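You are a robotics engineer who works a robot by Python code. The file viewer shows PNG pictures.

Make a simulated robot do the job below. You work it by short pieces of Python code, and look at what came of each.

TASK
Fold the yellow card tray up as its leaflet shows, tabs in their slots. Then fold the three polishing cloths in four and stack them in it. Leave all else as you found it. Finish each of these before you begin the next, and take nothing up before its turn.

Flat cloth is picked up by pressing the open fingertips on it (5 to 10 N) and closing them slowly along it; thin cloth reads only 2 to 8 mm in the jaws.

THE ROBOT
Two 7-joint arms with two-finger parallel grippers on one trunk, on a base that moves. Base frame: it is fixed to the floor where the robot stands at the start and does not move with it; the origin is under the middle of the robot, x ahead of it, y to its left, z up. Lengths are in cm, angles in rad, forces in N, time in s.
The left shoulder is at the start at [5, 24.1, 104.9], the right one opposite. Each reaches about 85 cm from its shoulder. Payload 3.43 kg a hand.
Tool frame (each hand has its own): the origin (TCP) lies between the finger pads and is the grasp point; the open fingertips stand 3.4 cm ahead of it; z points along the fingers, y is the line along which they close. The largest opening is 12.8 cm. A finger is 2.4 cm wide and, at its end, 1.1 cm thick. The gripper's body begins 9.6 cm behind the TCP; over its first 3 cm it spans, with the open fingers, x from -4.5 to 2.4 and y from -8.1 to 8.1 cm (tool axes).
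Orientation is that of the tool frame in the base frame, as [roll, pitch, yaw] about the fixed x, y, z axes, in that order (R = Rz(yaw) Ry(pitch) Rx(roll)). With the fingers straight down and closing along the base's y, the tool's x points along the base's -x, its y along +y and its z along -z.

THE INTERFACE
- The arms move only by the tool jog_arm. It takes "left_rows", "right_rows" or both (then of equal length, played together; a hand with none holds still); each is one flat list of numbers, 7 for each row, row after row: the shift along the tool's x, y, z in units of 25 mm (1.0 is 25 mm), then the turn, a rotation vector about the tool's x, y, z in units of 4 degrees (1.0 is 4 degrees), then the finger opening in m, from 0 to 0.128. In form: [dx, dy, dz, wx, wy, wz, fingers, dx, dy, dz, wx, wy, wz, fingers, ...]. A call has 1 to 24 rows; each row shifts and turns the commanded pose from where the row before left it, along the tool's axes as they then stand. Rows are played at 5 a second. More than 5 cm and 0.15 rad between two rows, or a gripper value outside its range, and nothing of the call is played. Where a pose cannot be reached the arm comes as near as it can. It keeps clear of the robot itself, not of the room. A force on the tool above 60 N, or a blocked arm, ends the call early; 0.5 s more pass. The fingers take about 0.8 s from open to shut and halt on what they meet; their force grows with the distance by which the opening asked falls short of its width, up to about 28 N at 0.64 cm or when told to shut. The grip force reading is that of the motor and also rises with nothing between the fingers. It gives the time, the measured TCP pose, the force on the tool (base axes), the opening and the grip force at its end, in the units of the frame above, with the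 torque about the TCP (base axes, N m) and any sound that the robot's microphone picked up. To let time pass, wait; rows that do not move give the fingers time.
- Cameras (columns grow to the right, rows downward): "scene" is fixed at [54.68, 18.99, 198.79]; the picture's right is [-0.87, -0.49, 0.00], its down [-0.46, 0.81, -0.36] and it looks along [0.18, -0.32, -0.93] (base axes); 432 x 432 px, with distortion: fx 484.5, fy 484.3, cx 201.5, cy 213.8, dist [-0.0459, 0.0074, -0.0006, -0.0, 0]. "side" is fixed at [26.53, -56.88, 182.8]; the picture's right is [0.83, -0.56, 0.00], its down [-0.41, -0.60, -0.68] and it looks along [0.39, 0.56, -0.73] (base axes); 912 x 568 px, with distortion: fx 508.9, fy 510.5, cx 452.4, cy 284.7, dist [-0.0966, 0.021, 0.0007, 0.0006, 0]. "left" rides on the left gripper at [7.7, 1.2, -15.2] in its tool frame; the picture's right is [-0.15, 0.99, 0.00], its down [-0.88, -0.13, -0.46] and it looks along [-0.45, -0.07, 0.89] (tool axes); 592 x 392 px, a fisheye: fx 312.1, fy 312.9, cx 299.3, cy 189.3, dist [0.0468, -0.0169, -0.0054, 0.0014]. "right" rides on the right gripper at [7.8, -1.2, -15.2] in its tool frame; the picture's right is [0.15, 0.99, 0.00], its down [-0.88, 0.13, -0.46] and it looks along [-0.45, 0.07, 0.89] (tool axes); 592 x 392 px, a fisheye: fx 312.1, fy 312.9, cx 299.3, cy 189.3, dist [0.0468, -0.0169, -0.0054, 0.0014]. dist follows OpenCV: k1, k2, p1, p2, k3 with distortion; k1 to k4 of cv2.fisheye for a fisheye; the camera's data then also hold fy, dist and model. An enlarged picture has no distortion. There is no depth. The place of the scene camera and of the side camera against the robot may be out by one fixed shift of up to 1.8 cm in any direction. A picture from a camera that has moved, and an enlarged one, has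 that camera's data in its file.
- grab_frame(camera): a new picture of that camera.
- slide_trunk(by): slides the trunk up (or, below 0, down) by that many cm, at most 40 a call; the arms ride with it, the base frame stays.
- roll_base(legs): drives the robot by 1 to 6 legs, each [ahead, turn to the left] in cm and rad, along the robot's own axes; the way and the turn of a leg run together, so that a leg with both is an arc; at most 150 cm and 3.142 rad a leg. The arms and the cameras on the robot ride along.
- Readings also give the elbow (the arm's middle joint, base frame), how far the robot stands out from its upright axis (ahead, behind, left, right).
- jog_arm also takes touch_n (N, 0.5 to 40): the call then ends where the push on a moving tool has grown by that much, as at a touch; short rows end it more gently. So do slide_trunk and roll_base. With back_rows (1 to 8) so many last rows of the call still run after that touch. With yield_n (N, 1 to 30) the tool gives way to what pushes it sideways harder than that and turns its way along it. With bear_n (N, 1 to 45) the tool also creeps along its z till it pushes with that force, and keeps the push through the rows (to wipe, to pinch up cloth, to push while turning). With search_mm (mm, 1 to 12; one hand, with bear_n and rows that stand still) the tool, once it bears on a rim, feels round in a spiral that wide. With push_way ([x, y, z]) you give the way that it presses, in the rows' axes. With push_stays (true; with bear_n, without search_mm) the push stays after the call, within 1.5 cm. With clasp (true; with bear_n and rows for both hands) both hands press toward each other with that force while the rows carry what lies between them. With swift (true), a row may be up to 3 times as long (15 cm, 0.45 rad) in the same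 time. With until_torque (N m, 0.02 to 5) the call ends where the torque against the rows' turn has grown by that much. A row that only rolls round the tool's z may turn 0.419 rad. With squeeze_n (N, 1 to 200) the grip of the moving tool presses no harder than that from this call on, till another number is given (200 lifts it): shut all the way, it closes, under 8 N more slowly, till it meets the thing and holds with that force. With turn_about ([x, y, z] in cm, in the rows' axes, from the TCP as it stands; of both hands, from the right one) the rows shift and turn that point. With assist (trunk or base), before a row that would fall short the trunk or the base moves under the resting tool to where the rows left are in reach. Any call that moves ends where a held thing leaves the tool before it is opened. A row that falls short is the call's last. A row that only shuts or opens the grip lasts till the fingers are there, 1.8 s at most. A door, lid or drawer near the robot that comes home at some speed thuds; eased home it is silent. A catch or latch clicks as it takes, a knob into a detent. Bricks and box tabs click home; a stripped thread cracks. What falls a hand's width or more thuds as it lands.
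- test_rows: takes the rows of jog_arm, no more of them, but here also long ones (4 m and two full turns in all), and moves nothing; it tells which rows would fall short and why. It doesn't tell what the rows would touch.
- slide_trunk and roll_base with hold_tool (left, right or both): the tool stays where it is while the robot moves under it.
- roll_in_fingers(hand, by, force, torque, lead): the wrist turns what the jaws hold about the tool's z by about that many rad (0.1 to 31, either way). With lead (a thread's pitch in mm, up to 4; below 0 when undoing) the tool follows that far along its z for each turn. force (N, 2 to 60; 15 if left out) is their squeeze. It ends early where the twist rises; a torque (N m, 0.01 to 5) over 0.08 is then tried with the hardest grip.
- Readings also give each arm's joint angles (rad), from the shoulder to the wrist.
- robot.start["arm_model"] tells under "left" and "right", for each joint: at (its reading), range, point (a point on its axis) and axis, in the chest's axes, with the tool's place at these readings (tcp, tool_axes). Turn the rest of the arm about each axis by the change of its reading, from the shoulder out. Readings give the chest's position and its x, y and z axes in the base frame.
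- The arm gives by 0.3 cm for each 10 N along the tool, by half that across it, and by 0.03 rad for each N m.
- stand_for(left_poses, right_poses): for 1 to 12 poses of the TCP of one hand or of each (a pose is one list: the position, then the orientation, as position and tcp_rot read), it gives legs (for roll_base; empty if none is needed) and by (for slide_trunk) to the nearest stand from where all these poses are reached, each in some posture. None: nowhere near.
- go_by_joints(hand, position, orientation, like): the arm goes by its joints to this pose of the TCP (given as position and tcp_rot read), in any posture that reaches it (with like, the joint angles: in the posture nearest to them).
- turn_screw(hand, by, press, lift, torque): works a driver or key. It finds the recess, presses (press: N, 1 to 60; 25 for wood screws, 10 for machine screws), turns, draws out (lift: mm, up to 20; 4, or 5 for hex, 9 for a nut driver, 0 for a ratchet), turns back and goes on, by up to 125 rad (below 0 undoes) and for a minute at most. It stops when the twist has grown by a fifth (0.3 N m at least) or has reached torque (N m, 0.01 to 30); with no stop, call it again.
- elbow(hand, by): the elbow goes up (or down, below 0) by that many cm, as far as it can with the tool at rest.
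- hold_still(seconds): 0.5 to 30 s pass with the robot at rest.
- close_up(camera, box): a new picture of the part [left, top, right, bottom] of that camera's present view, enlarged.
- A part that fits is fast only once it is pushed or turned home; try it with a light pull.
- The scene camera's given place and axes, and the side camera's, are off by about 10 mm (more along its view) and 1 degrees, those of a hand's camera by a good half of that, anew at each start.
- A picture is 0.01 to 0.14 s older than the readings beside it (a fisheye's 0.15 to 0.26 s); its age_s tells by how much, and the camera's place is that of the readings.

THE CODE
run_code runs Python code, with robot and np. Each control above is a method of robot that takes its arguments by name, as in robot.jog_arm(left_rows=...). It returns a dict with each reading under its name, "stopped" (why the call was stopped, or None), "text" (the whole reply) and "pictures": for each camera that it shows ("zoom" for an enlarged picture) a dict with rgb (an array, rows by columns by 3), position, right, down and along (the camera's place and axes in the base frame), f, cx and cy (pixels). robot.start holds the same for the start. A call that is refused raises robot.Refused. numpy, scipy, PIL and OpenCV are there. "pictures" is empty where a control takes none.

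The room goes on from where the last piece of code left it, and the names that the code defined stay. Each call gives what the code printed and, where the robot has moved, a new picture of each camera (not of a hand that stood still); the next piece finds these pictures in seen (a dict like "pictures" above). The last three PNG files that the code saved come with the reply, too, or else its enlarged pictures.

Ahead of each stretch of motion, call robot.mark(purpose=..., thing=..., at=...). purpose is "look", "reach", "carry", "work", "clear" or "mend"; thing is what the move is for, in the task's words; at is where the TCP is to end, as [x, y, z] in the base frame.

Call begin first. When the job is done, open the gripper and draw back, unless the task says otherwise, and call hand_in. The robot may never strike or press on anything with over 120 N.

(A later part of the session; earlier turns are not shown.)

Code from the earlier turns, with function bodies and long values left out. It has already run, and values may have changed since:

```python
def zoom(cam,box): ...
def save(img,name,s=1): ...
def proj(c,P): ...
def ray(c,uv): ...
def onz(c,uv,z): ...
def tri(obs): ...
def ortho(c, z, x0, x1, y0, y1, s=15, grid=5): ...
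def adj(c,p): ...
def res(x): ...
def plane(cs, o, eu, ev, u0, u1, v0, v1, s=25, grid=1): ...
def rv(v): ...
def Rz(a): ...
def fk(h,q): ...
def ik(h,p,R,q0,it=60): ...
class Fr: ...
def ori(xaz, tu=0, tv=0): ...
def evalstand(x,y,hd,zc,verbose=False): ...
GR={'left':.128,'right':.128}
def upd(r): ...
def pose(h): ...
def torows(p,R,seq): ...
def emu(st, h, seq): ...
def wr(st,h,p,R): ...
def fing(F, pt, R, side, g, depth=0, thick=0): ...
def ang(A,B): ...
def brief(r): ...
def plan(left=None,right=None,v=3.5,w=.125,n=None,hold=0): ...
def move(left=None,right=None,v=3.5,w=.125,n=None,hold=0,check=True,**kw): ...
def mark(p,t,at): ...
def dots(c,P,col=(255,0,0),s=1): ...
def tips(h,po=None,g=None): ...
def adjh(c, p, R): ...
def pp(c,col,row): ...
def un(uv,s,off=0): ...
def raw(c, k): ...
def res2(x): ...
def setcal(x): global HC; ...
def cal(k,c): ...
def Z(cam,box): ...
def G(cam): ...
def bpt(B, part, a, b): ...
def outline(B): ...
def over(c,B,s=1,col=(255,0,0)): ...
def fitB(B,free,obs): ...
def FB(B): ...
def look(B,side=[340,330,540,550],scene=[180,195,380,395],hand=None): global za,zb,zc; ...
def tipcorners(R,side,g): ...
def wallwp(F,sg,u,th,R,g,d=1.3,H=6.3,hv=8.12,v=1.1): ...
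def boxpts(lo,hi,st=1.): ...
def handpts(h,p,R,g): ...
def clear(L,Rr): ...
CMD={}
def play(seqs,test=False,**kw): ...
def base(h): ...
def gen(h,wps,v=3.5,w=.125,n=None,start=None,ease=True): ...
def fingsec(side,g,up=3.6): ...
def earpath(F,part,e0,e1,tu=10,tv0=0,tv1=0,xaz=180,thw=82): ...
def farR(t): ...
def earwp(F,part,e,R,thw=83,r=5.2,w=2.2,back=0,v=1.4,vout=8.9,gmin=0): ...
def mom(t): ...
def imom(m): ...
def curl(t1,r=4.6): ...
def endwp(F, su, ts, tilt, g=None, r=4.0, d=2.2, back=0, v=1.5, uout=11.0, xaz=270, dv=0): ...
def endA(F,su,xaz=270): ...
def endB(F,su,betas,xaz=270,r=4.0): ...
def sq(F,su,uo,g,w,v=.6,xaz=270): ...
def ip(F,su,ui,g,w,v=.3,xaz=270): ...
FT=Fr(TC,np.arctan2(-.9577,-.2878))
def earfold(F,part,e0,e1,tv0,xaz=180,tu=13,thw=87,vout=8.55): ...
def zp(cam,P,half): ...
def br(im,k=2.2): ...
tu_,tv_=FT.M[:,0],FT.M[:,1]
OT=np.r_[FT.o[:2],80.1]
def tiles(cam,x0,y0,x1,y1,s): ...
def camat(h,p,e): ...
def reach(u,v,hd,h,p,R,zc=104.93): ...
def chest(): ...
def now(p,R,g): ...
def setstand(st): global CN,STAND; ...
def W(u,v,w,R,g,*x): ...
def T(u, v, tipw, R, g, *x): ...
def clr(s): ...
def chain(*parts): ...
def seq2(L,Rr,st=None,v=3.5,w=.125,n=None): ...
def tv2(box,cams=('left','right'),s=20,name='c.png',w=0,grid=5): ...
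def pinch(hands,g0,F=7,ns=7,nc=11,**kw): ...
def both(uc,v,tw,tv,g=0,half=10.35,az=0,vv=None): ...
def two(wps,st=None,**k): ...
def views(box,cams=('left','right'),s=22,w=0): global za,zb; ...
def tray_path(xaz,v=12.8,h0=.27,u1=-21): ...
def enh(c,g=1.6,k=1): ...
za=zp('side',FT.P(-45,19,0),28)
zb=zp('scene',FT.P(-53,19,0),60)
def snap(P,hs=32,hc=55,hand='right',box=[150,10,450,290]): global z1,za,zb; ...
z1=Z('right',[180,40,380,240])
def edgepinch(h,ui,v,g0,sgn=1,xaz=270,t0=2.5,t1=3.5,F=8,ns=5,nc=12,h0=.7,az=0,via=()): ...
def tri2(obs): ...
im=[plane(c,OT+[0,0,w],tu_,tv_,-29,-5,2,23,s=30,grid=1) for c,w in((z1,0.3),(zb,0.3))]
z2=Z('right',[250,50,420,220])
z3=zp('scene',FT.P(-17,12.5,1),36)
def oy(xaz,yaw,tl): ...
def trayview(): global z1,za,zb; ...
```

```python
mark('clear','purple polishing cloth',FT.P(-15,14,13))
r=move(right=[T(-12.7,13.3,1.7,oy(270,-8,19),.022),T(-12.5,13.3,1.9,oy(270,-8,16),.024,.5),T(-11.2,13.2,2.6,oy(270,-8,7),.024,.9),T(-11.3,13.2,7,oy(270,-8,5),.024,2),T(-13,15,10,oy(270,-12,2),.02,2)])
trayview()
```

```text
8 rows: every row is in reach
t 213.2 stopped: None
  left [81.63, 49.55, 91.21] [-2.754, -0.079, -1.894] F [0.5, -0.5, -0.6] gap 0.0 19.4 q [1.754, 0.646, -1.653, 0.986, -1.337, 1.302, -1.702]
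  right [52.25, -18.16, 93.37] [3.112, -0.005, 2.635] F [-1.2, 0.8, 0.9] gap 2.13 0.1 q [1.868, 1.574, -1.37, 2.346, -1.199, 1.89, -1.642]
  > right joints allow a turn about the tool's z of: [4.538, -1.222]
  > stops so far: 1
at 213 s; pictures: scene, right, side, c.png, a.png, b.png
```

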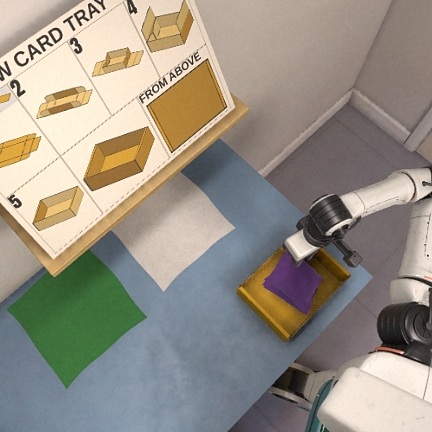

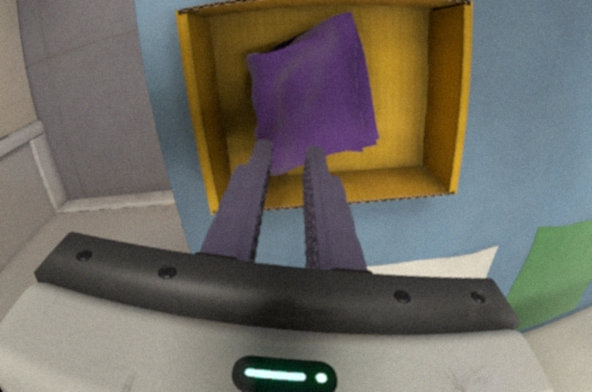

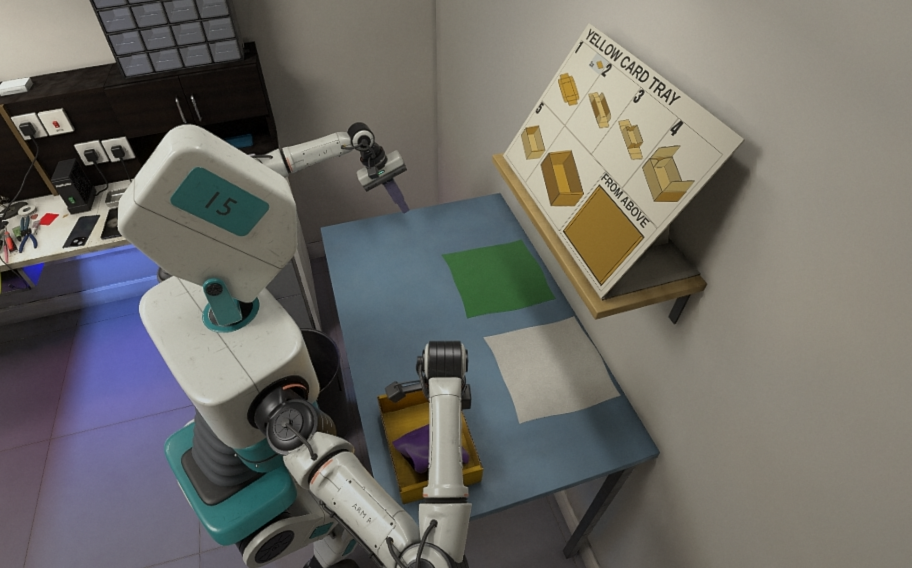

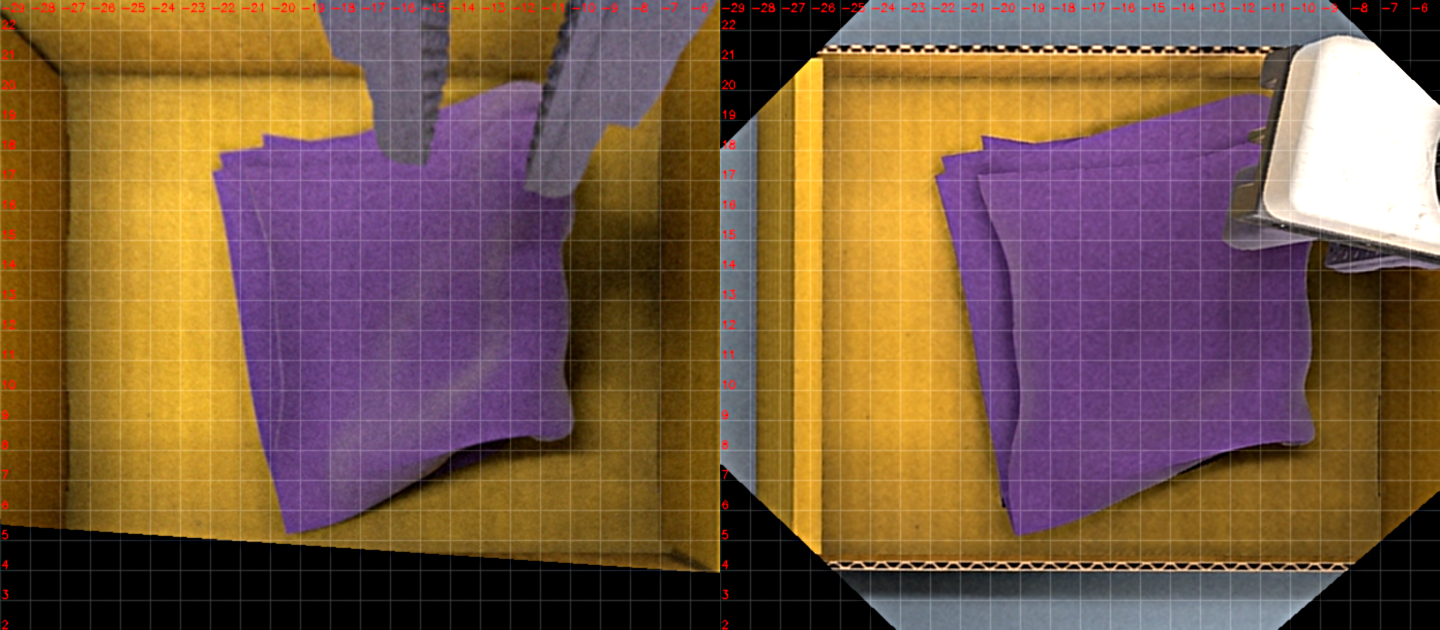

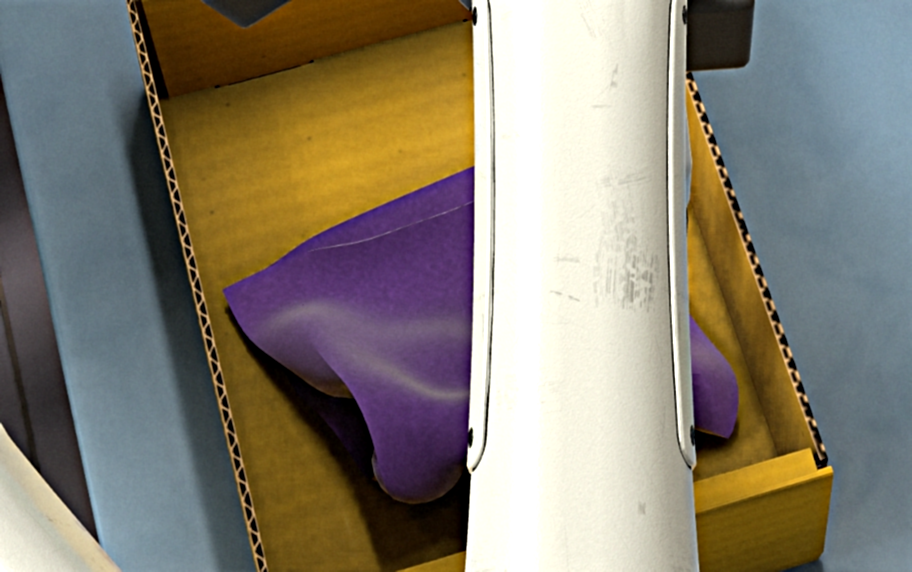

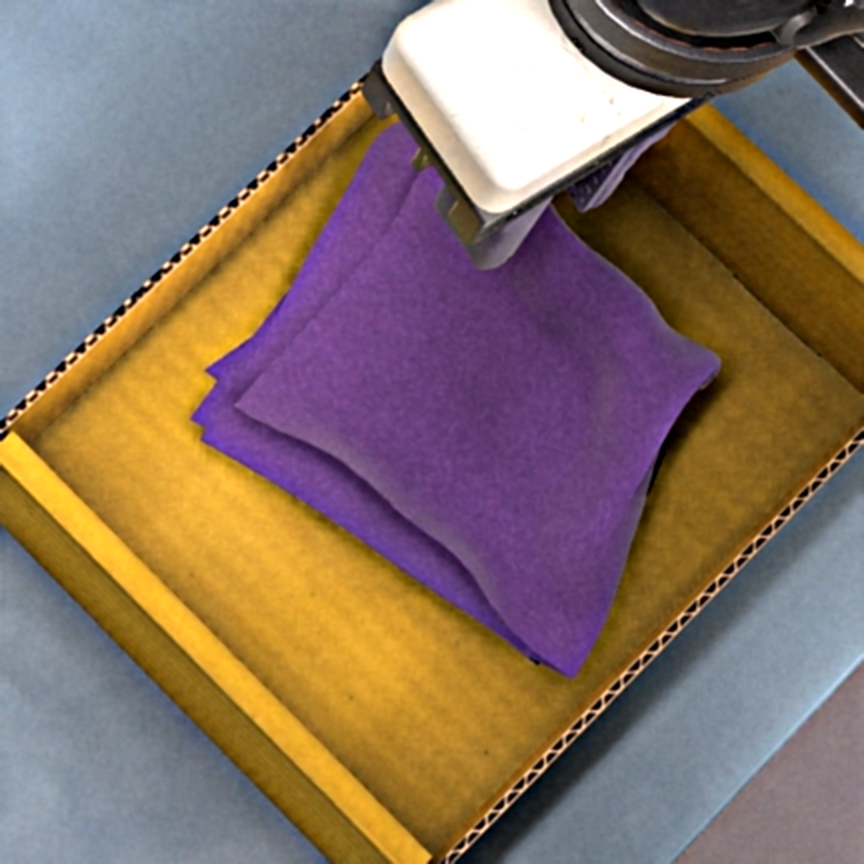

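```python
z1=Z('right',[230,0,400,170]);save(enh(z1,1.7,.8),'c.png',1.5)
def hs(P2,ws=(0,1,2,3,4),c0=None,uv=None,s=1): pass
# height sweep: the same patch from three cameras, laid on planes of different height
rows=[]
for w in(1.0,2.0,3.0):
    rows.append(np.concatenate([enh(plane(c,OT+[0,0,w],tu_,tv_,-23,-7,3,15,s=28,grid=1),g,.6) for c,g in((z1,1.5),(zb,1.3),(za,1.8))],1))
save(np.concatenate(rows,0),'a.png')
```

```text
at 213 s; pictures: c.png, a.png
```

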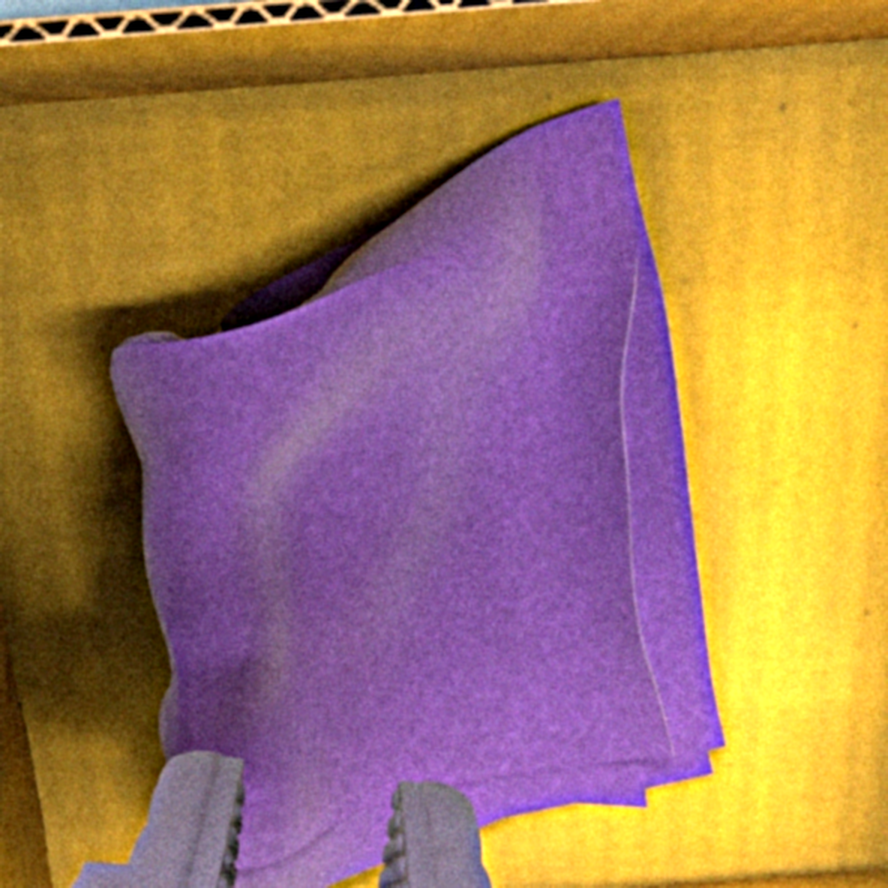

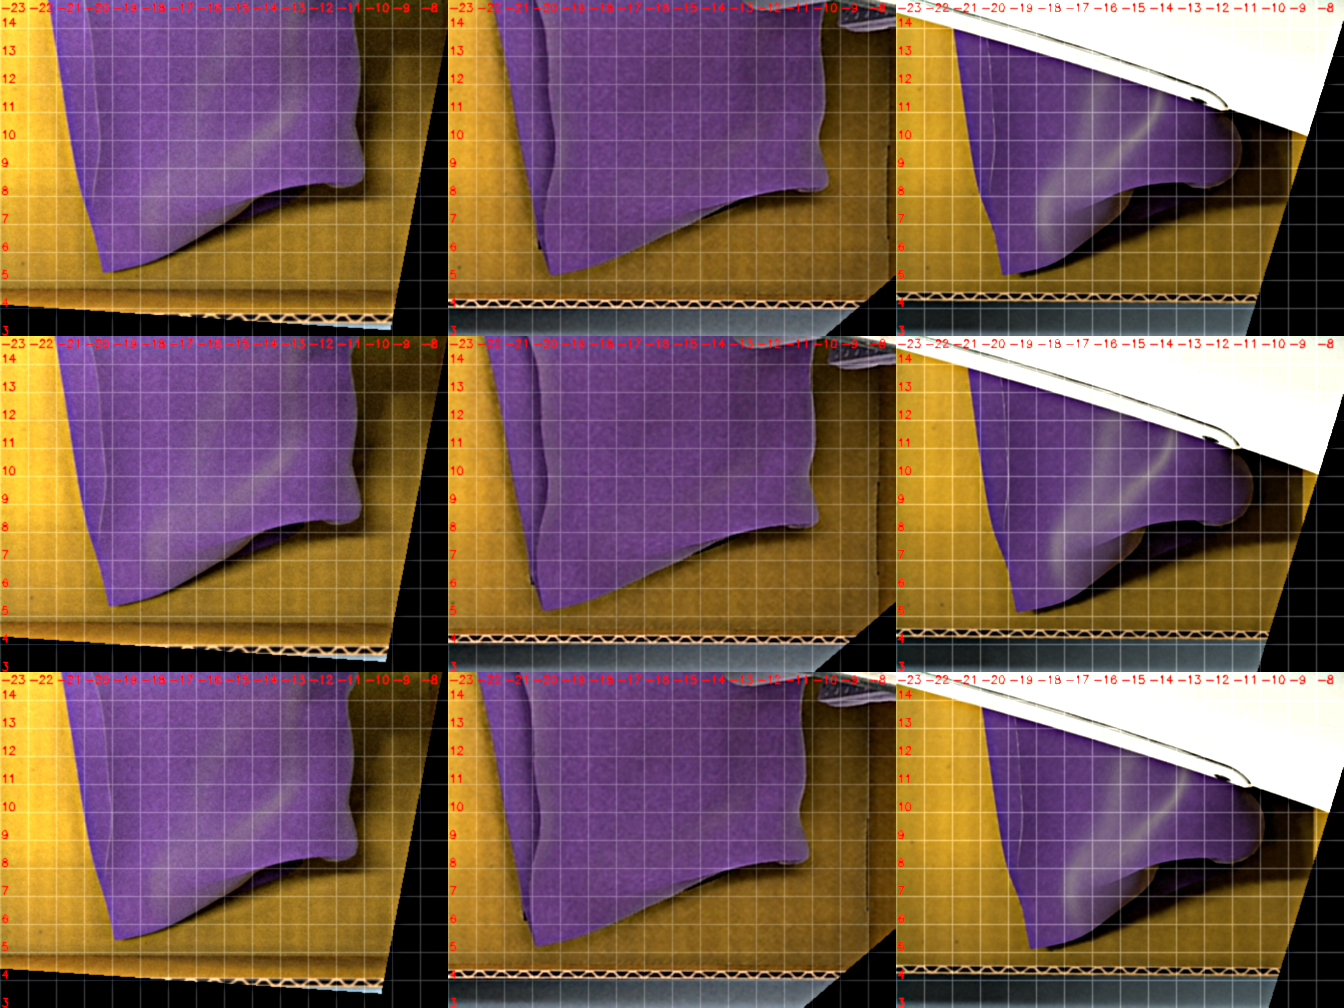

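```python
def pat(h,u,v,R,g,F=9,htop=4.5,hlow=0.2,up=(),via=()):
    r=move(**{h:list(via)+[T(u,v,htop,R,g,2.5)]})
    if r is None or r['stopped']:return r
    s=gen(h,[T(u,v,hlow,R,g)],v=.6,ease=False)
    rows=torows(*base(h),s)+[0,0,0,0,0,0,g]*1+[0,0,-.6,0,0,0,g]+[0,0,-1.,0,0,0,g]*2
    r=upd(robot.jog_arm(**{h+'_rows':[float(x) for x in rows]},touch_n=F,back_rows=4));brief(r);CMD[h]=None;GR[h]=g
    return r
mark('work','purple polishing cloth',FT.P(-13.8,9.5,4))
r=pat('right',-13.8,9.5,ori(275),.032,htop=5,hlow=-.1)
trayview()
```

```text
4 rows: right hand would fall short: row 3, 4 (row 3: joint 4 at its end (1 is at the shoulder); short by 1.3 cm and 0.052 rad; the last pose is in reach with the trunk moved by -10.0 cm; with assist the robot looks for a place from which the rows are in reach)
NOT MOVED
at 213 s; pictures: scene, side, c.png, a.png, b.png
```

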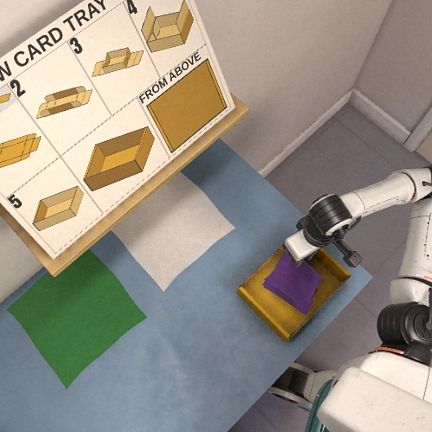

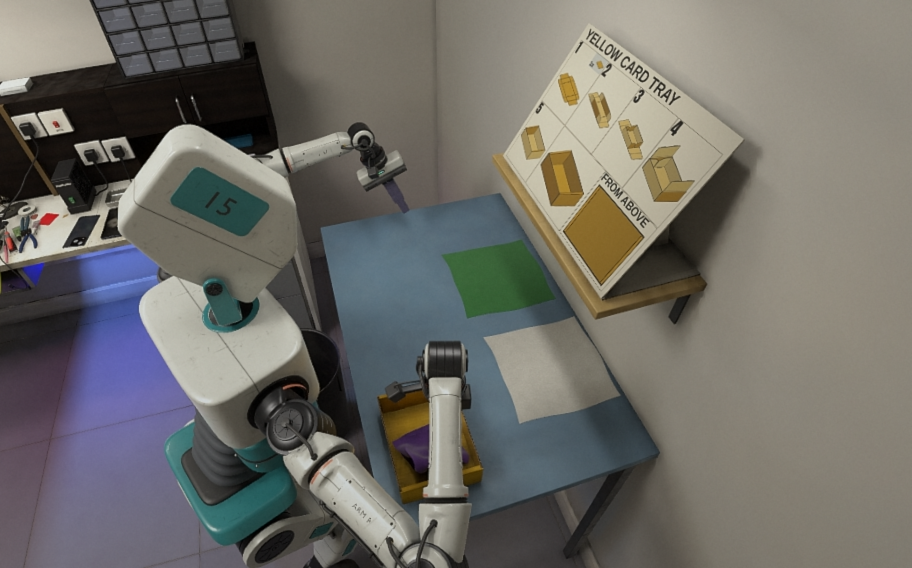

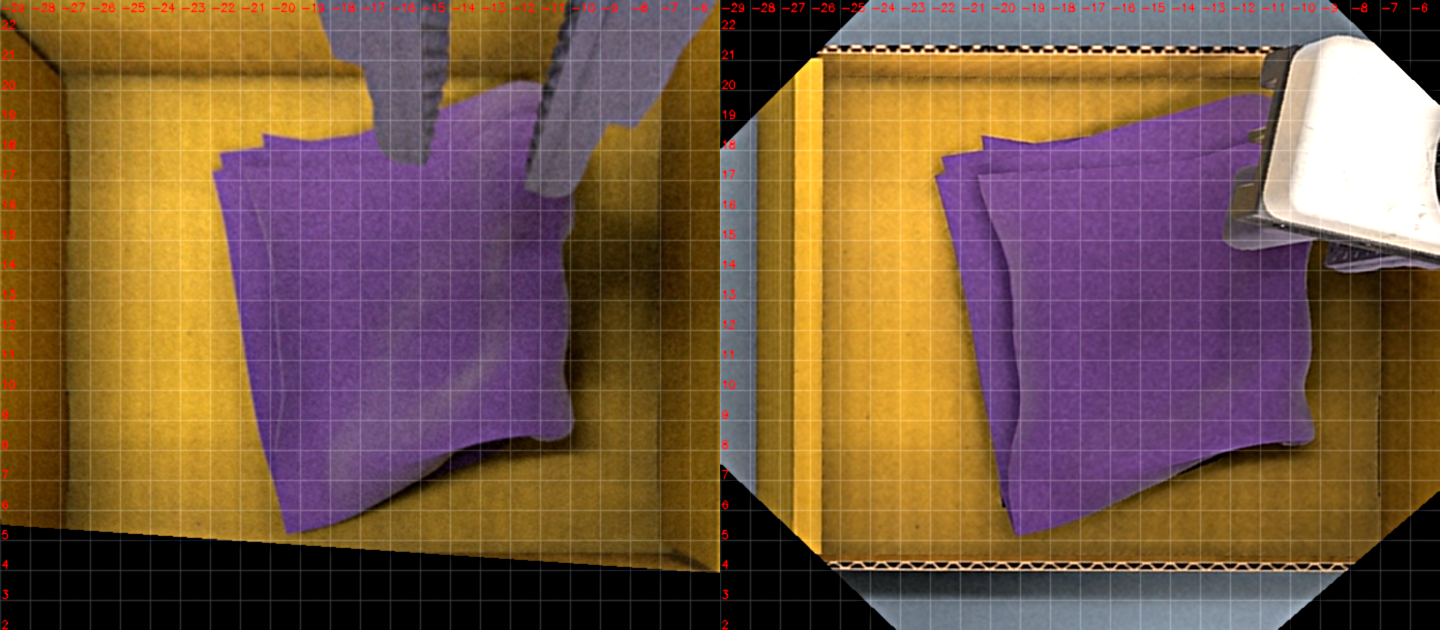

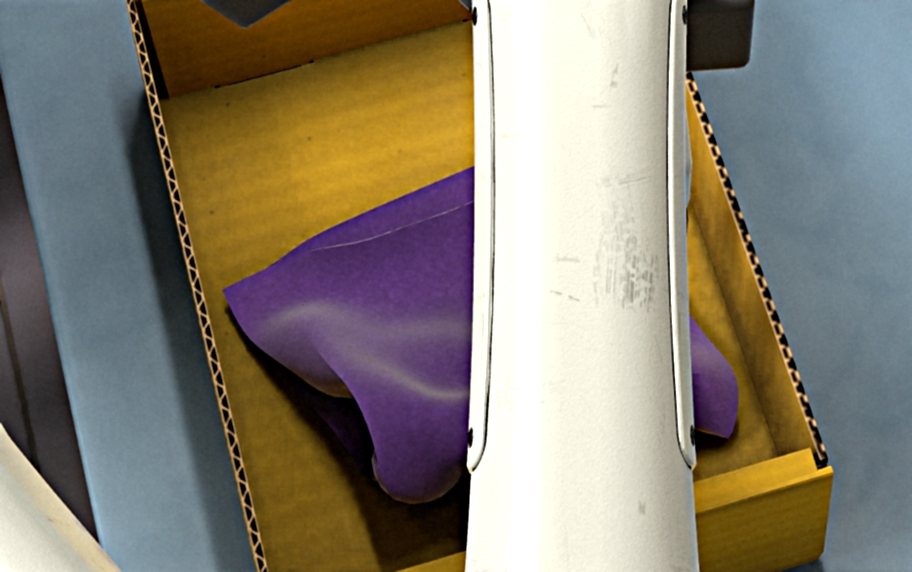

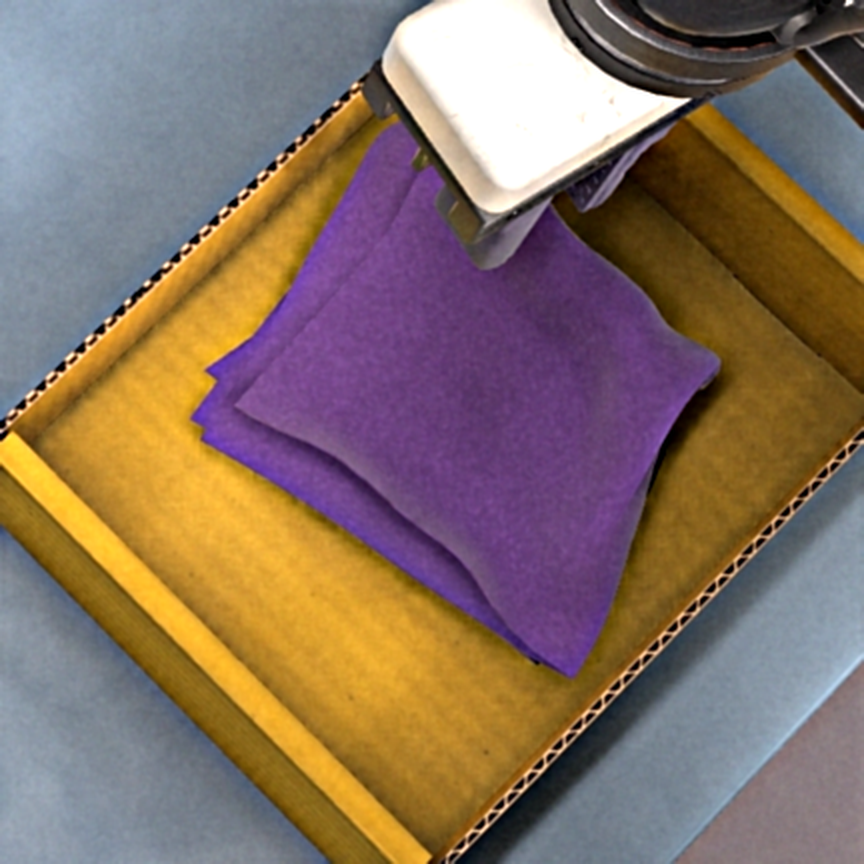

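```python
mark('work','purple polishing cloth',FT.P(-13.8,9.6,4))
r=pat('right',-13.8,8.8,ori(278,0,11),.032,htop=5,hlow=0.1)
trayview()
```

```text
5 rows: every row is in reach
t 215.0 stopped: None
  left [81.63, 49.56, 91.2] [-2.754, -0.079, -1.894] F [0.9, -0.5, -0.5] gap 0.0 19.5 q [1.752, 0.646, -1.651, 0.986, -1.337, 1.302, -1.702]
  right [47.14, -15.74, 88.29] [3.11, -0.19, 2.995] F [-1.5, 0.0, 1.0] gap 3.33 0.1 q [1.742, 1.597, -1.456, 2.452, -1.157, 1.796, -1.923]
  > right joints allow a turn about the tool's z of: [4.887, -1.047]
  > stops so far: 1
t 218.7 stopped: None
  left [81.63, 49.55, 91.21] [-2.754, -0.079, -1.894] F [1.7, -3.0, -1.5] gap 0.0 19.1 q [1.754, 0.646, -1.651, 0.986, -1.337, 1.302, -1.702]
  right [48.39, -16.12, 90.53] [3.117, -0.195, 2.995] F [-0.3, -0.2, 0.2] gap 3.21 0.0 q [1.738, 1.55, -1.375, 2.381, -1.103, 1.864, -1.922]
  > right joints allow a turn about the tool's z of: [4.887, -1.047]
  > a touch in row 10; it went on from row 11
  > stops so far: 1
at 219 s; pictures: scene, right, side, c.png, a.png, b.png
```

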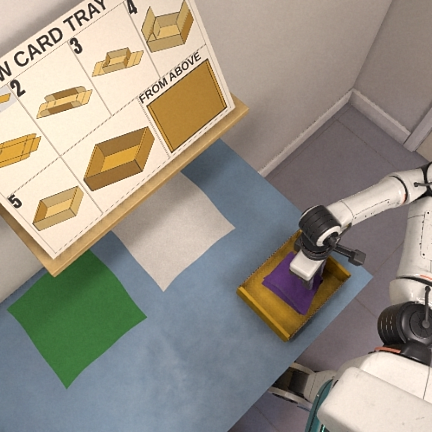

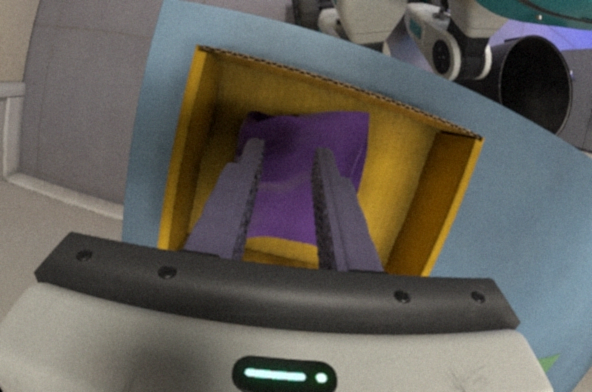

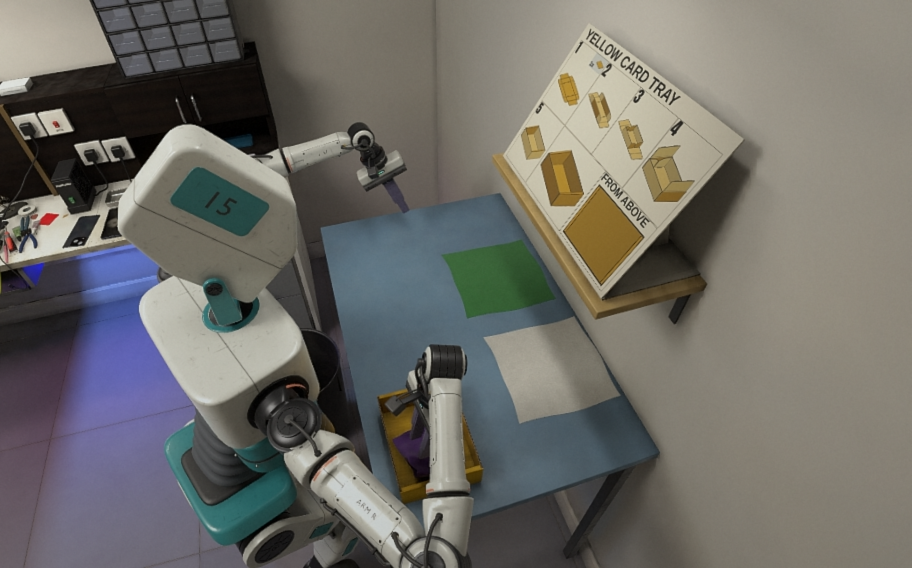

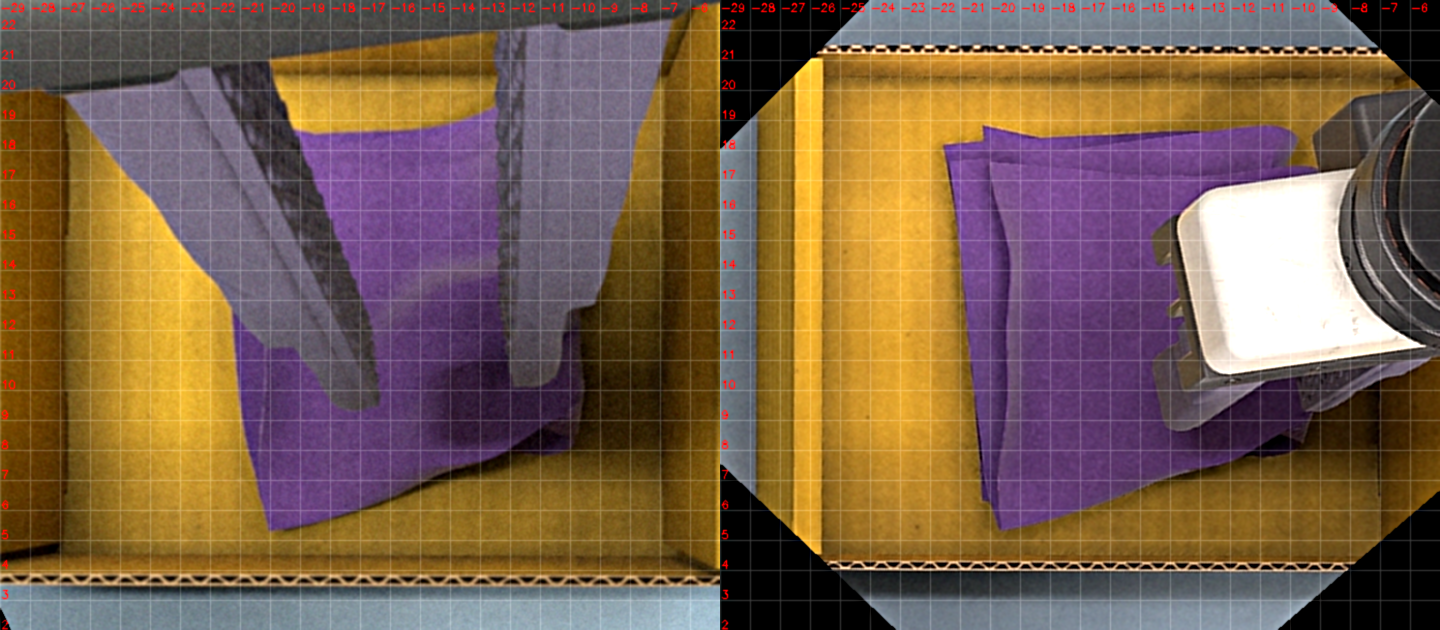

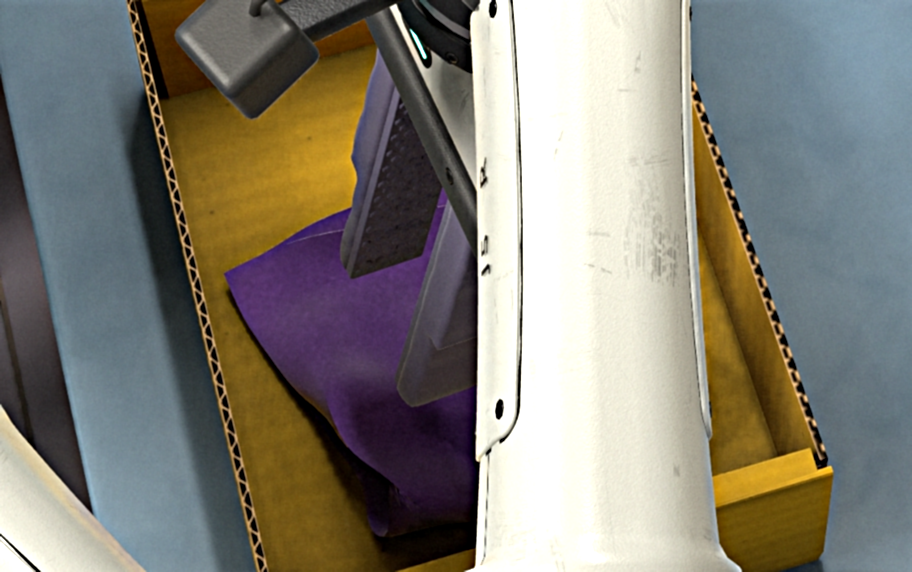

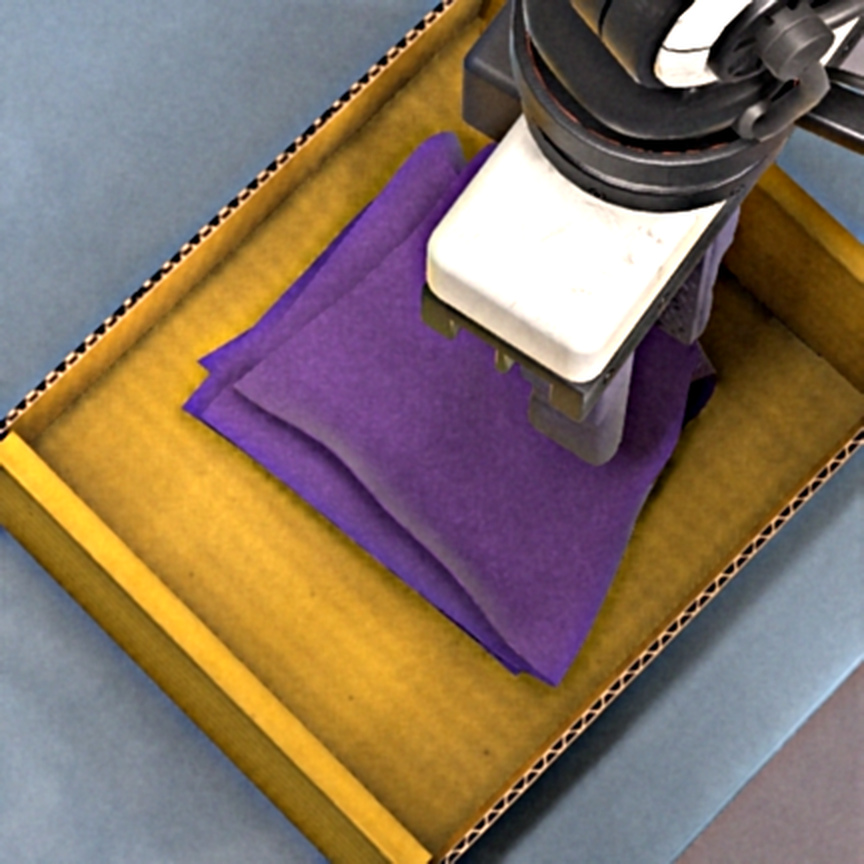

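```python
Lg=[T(-76,31,5.5,ori(0,-3,-22),0),T(-69.9,35,1.4,ori(0,-3,-22),0,2)]
Rg=[T(-15,11,9.5,ori(272,0,9),.028,2),T(-28,21,10,ori(235,1,-3),.015),T(-46,32.5,5,ori(184,3,-20),0),T(-49.6,34.7,1.4,ori(180,3,-22),0,2)]
A=seq2(Lg,Rg,w=.14);print(clr(A))
B=seq2([T(-69.9,15,.5,ori(0,-3,-22),0)],[T(-49.6,14.7,.5,ori(180,3,-22),0)],st=A)
C=two([both(-59.75,24,1,0,g=.052),both(-59,24.5,9,-5),both(-52,26,13,-12),both(-46,27.5,12.5,-15),both(-46,15,1.4,-24),both(-46,11,6,-17)],st=B)
play(chain(A,B,C),test=True)
mark('reach','green polishing cloth',A['left'][-1][0])
if play(A,test=True): r=play(A)
zb=zp('scene',FT.P(-17,12.5,1),50);za=zp('side',FT.P(-17,12.5,1),42);save(enh(za,1.7,.7),'a.png');save(enh(zb,1.3,.8),'b.png',1.7)
tv2((-78,-42,24,59),s=20,grid=1)
```

```text
[54.0, 51.9, 48.0, 43.8, 39.7, 35.7, 31.9, 28.7, 25.5, 21.5, 17.6, 13.9, 10.2, 7.1, 5.2, 3.2, 2.2]
42 rows: every row is in reach
17 rows: every row is in reach
t 222.5 stopped: None
  left [86.62, 31.2, 84.53] [-2.756, -0.052, -1.887] F [-0.9, -1.0, -0.8] gap 0.0 18.8 q [1.646, 0.232, -1.695, 0.853, -1.454, 1.15, -1.412]
  right [80.4, 11.54, 84.52] [2.758, -0.049, 1.299] F [-1.9, 2.6, -0.6] gap 0.0 18.7 q [1.646, 0.339, -1.639, 1.414, -1.876, 1.47, -0.038]
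  > left joints allow a turn about the tool's z of: [1.571, -4.363]
  > right joints allow a turn about the tool's z of: [3.142, -2.967]
  > stops so far: 1
at 222 s; pictures: scene, right, left, side, a.png, b.png, c.png
```

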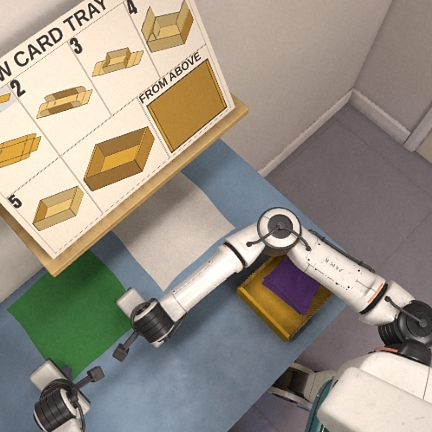

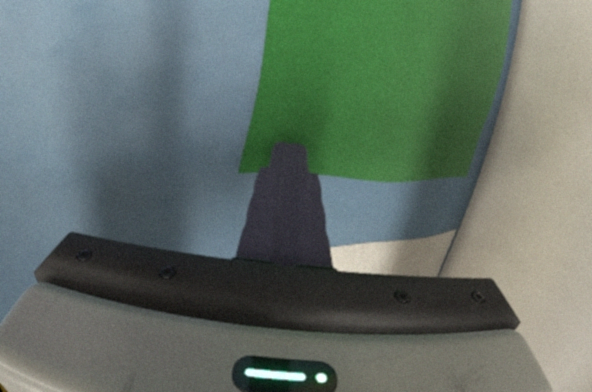

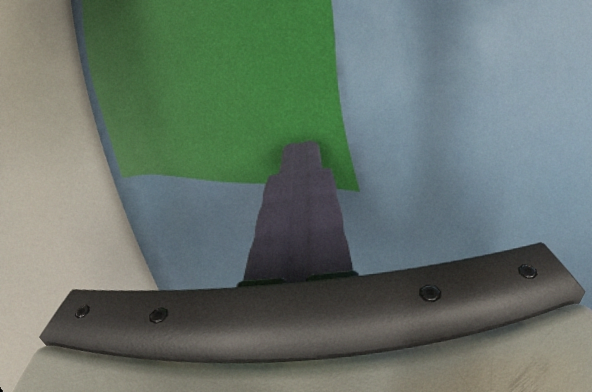

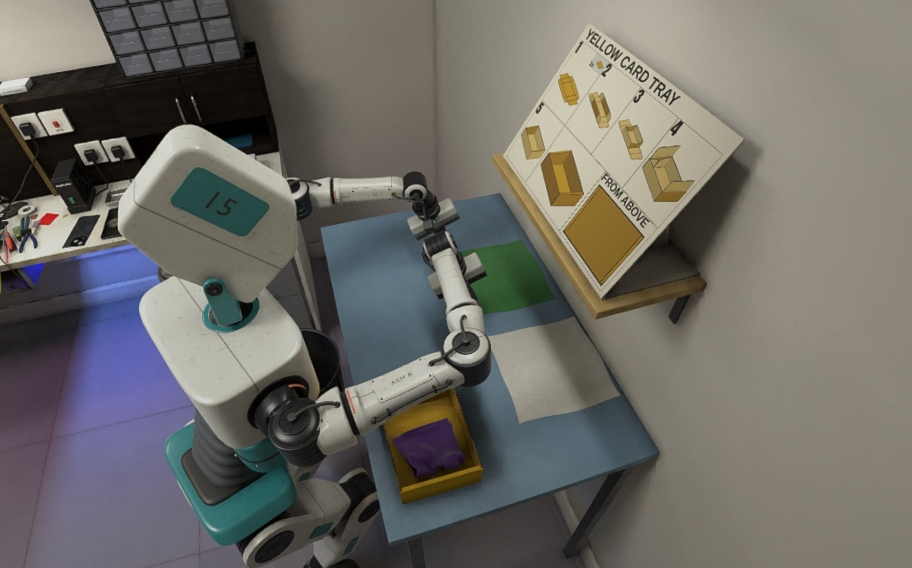

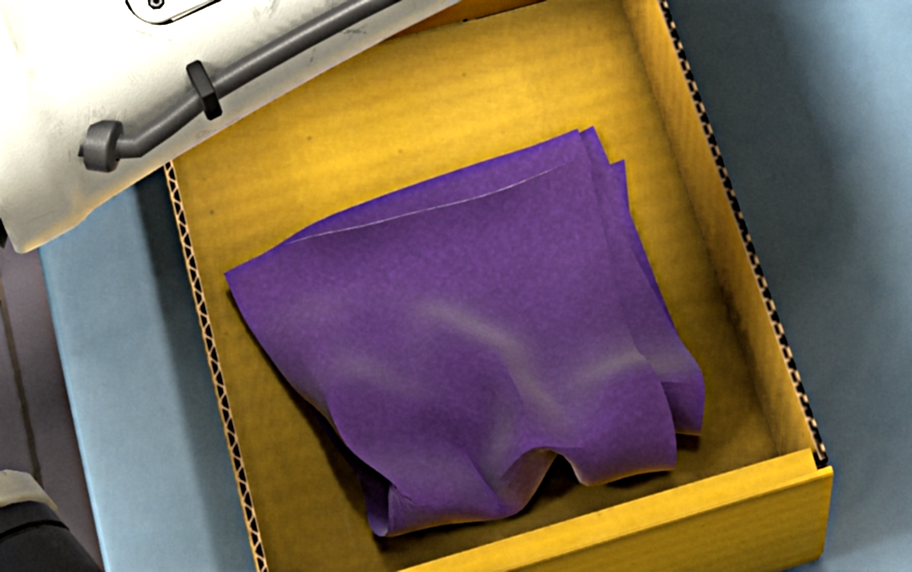

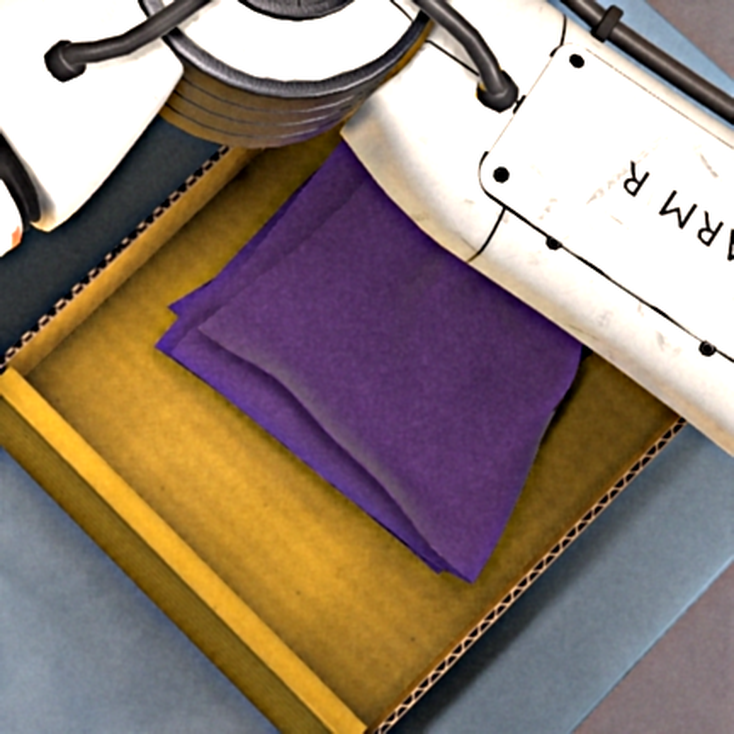

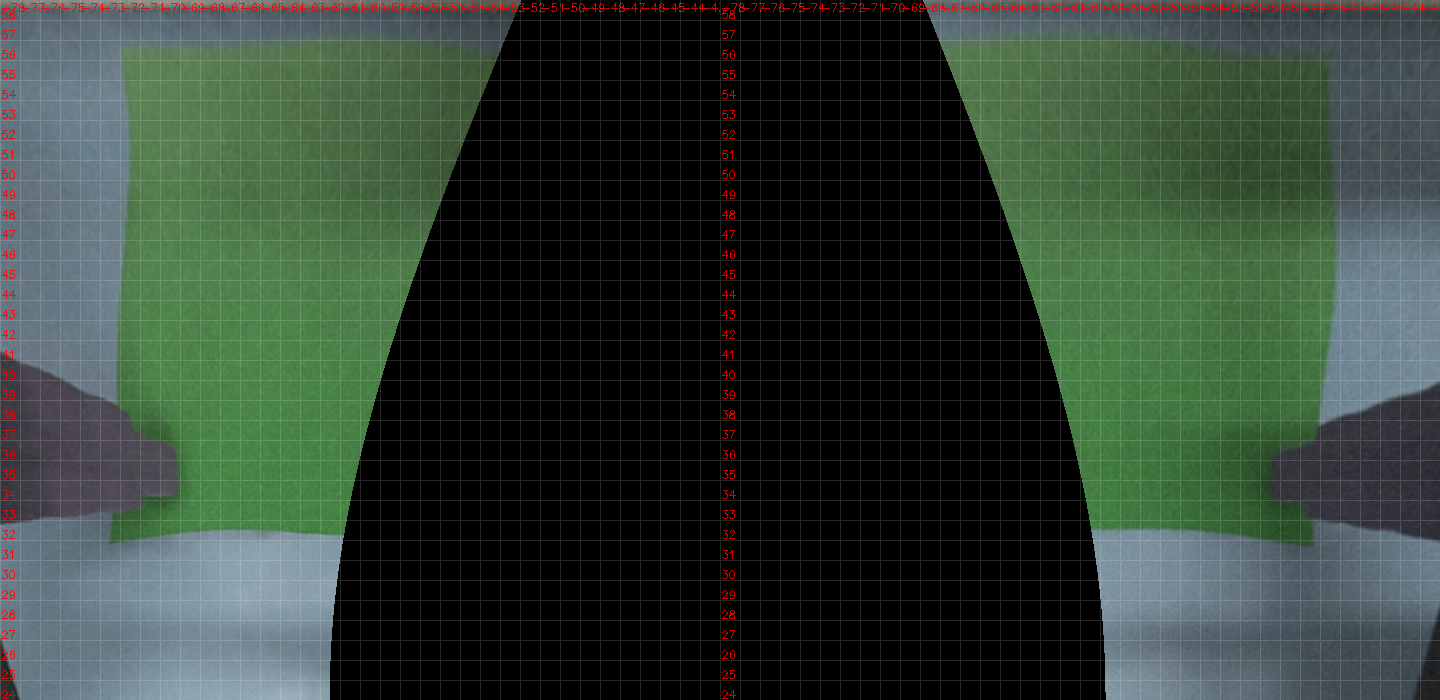

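```python
def drag(wps,F=6,ns=6,v=2.0):
    # wps: offsets (du,dv) of both hands from where they stand
    N=None;S={}
    for h in('left','right'):
        p,R=pose(h);S[h]=[(p,R,GR[h])]*ns+gen(h,[(p+FT.M@[a,b,0],R,GR[h]) for a,b in wps],v=v)
    print(len(S['left']))
    if not play(S,test=True):return
    r=upd(robot.jog_arm(**{h+'_rows':torows(*pose(h),s) for h,s in S.items()},bear_n=F));brief(r);CMD['left']=CMD['right']=None
    return r
mark('work','green polishing cloth',FT.P(-66,13.7,3.5))
r=drag([(.5,-6),(4,-20.5)])
for h in('left','right'):print(FT.inv(tips(h).mean(0)))
zb=zp('scene',FT.P(-56,24,0),75)
tv2((-74,-38,6,42),cams=('left',zb,'right'),s=16,grid=1)
```

```text
18
18 rows: every row is in reach
t 226.5 stopped: None
  left [67.38, 32.54, 83.64] [-2.717, -0.035, -1.892] F [6.6, -3.5, 26.9] gap 0.0 19.0 q [1.742, 0.782, -1.78, 1.963, -1.758, 1.103, -0.792]
  right [60.77, 13.49, 83.64] [2.726, -0.061, 1.299] F [6.2, 0.9, 28.6] gap 0.0 18.9 q [1.635, 0.321, -1.628, 2.084, -1.908, 1.7, 0.614]
  > left joints allow a turn about the tool's z of: [2.094, -3.84]
  > right joints allow a turn about the tool's z of: [2.443, -3.665]
  > stops so far: 1
[-65.71011488  16.31378373   0.3437949 ]
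[-45.93034017  15.43772395   0.33520294]
at 227 s; pictures: scene, right, left, side, c.png
```

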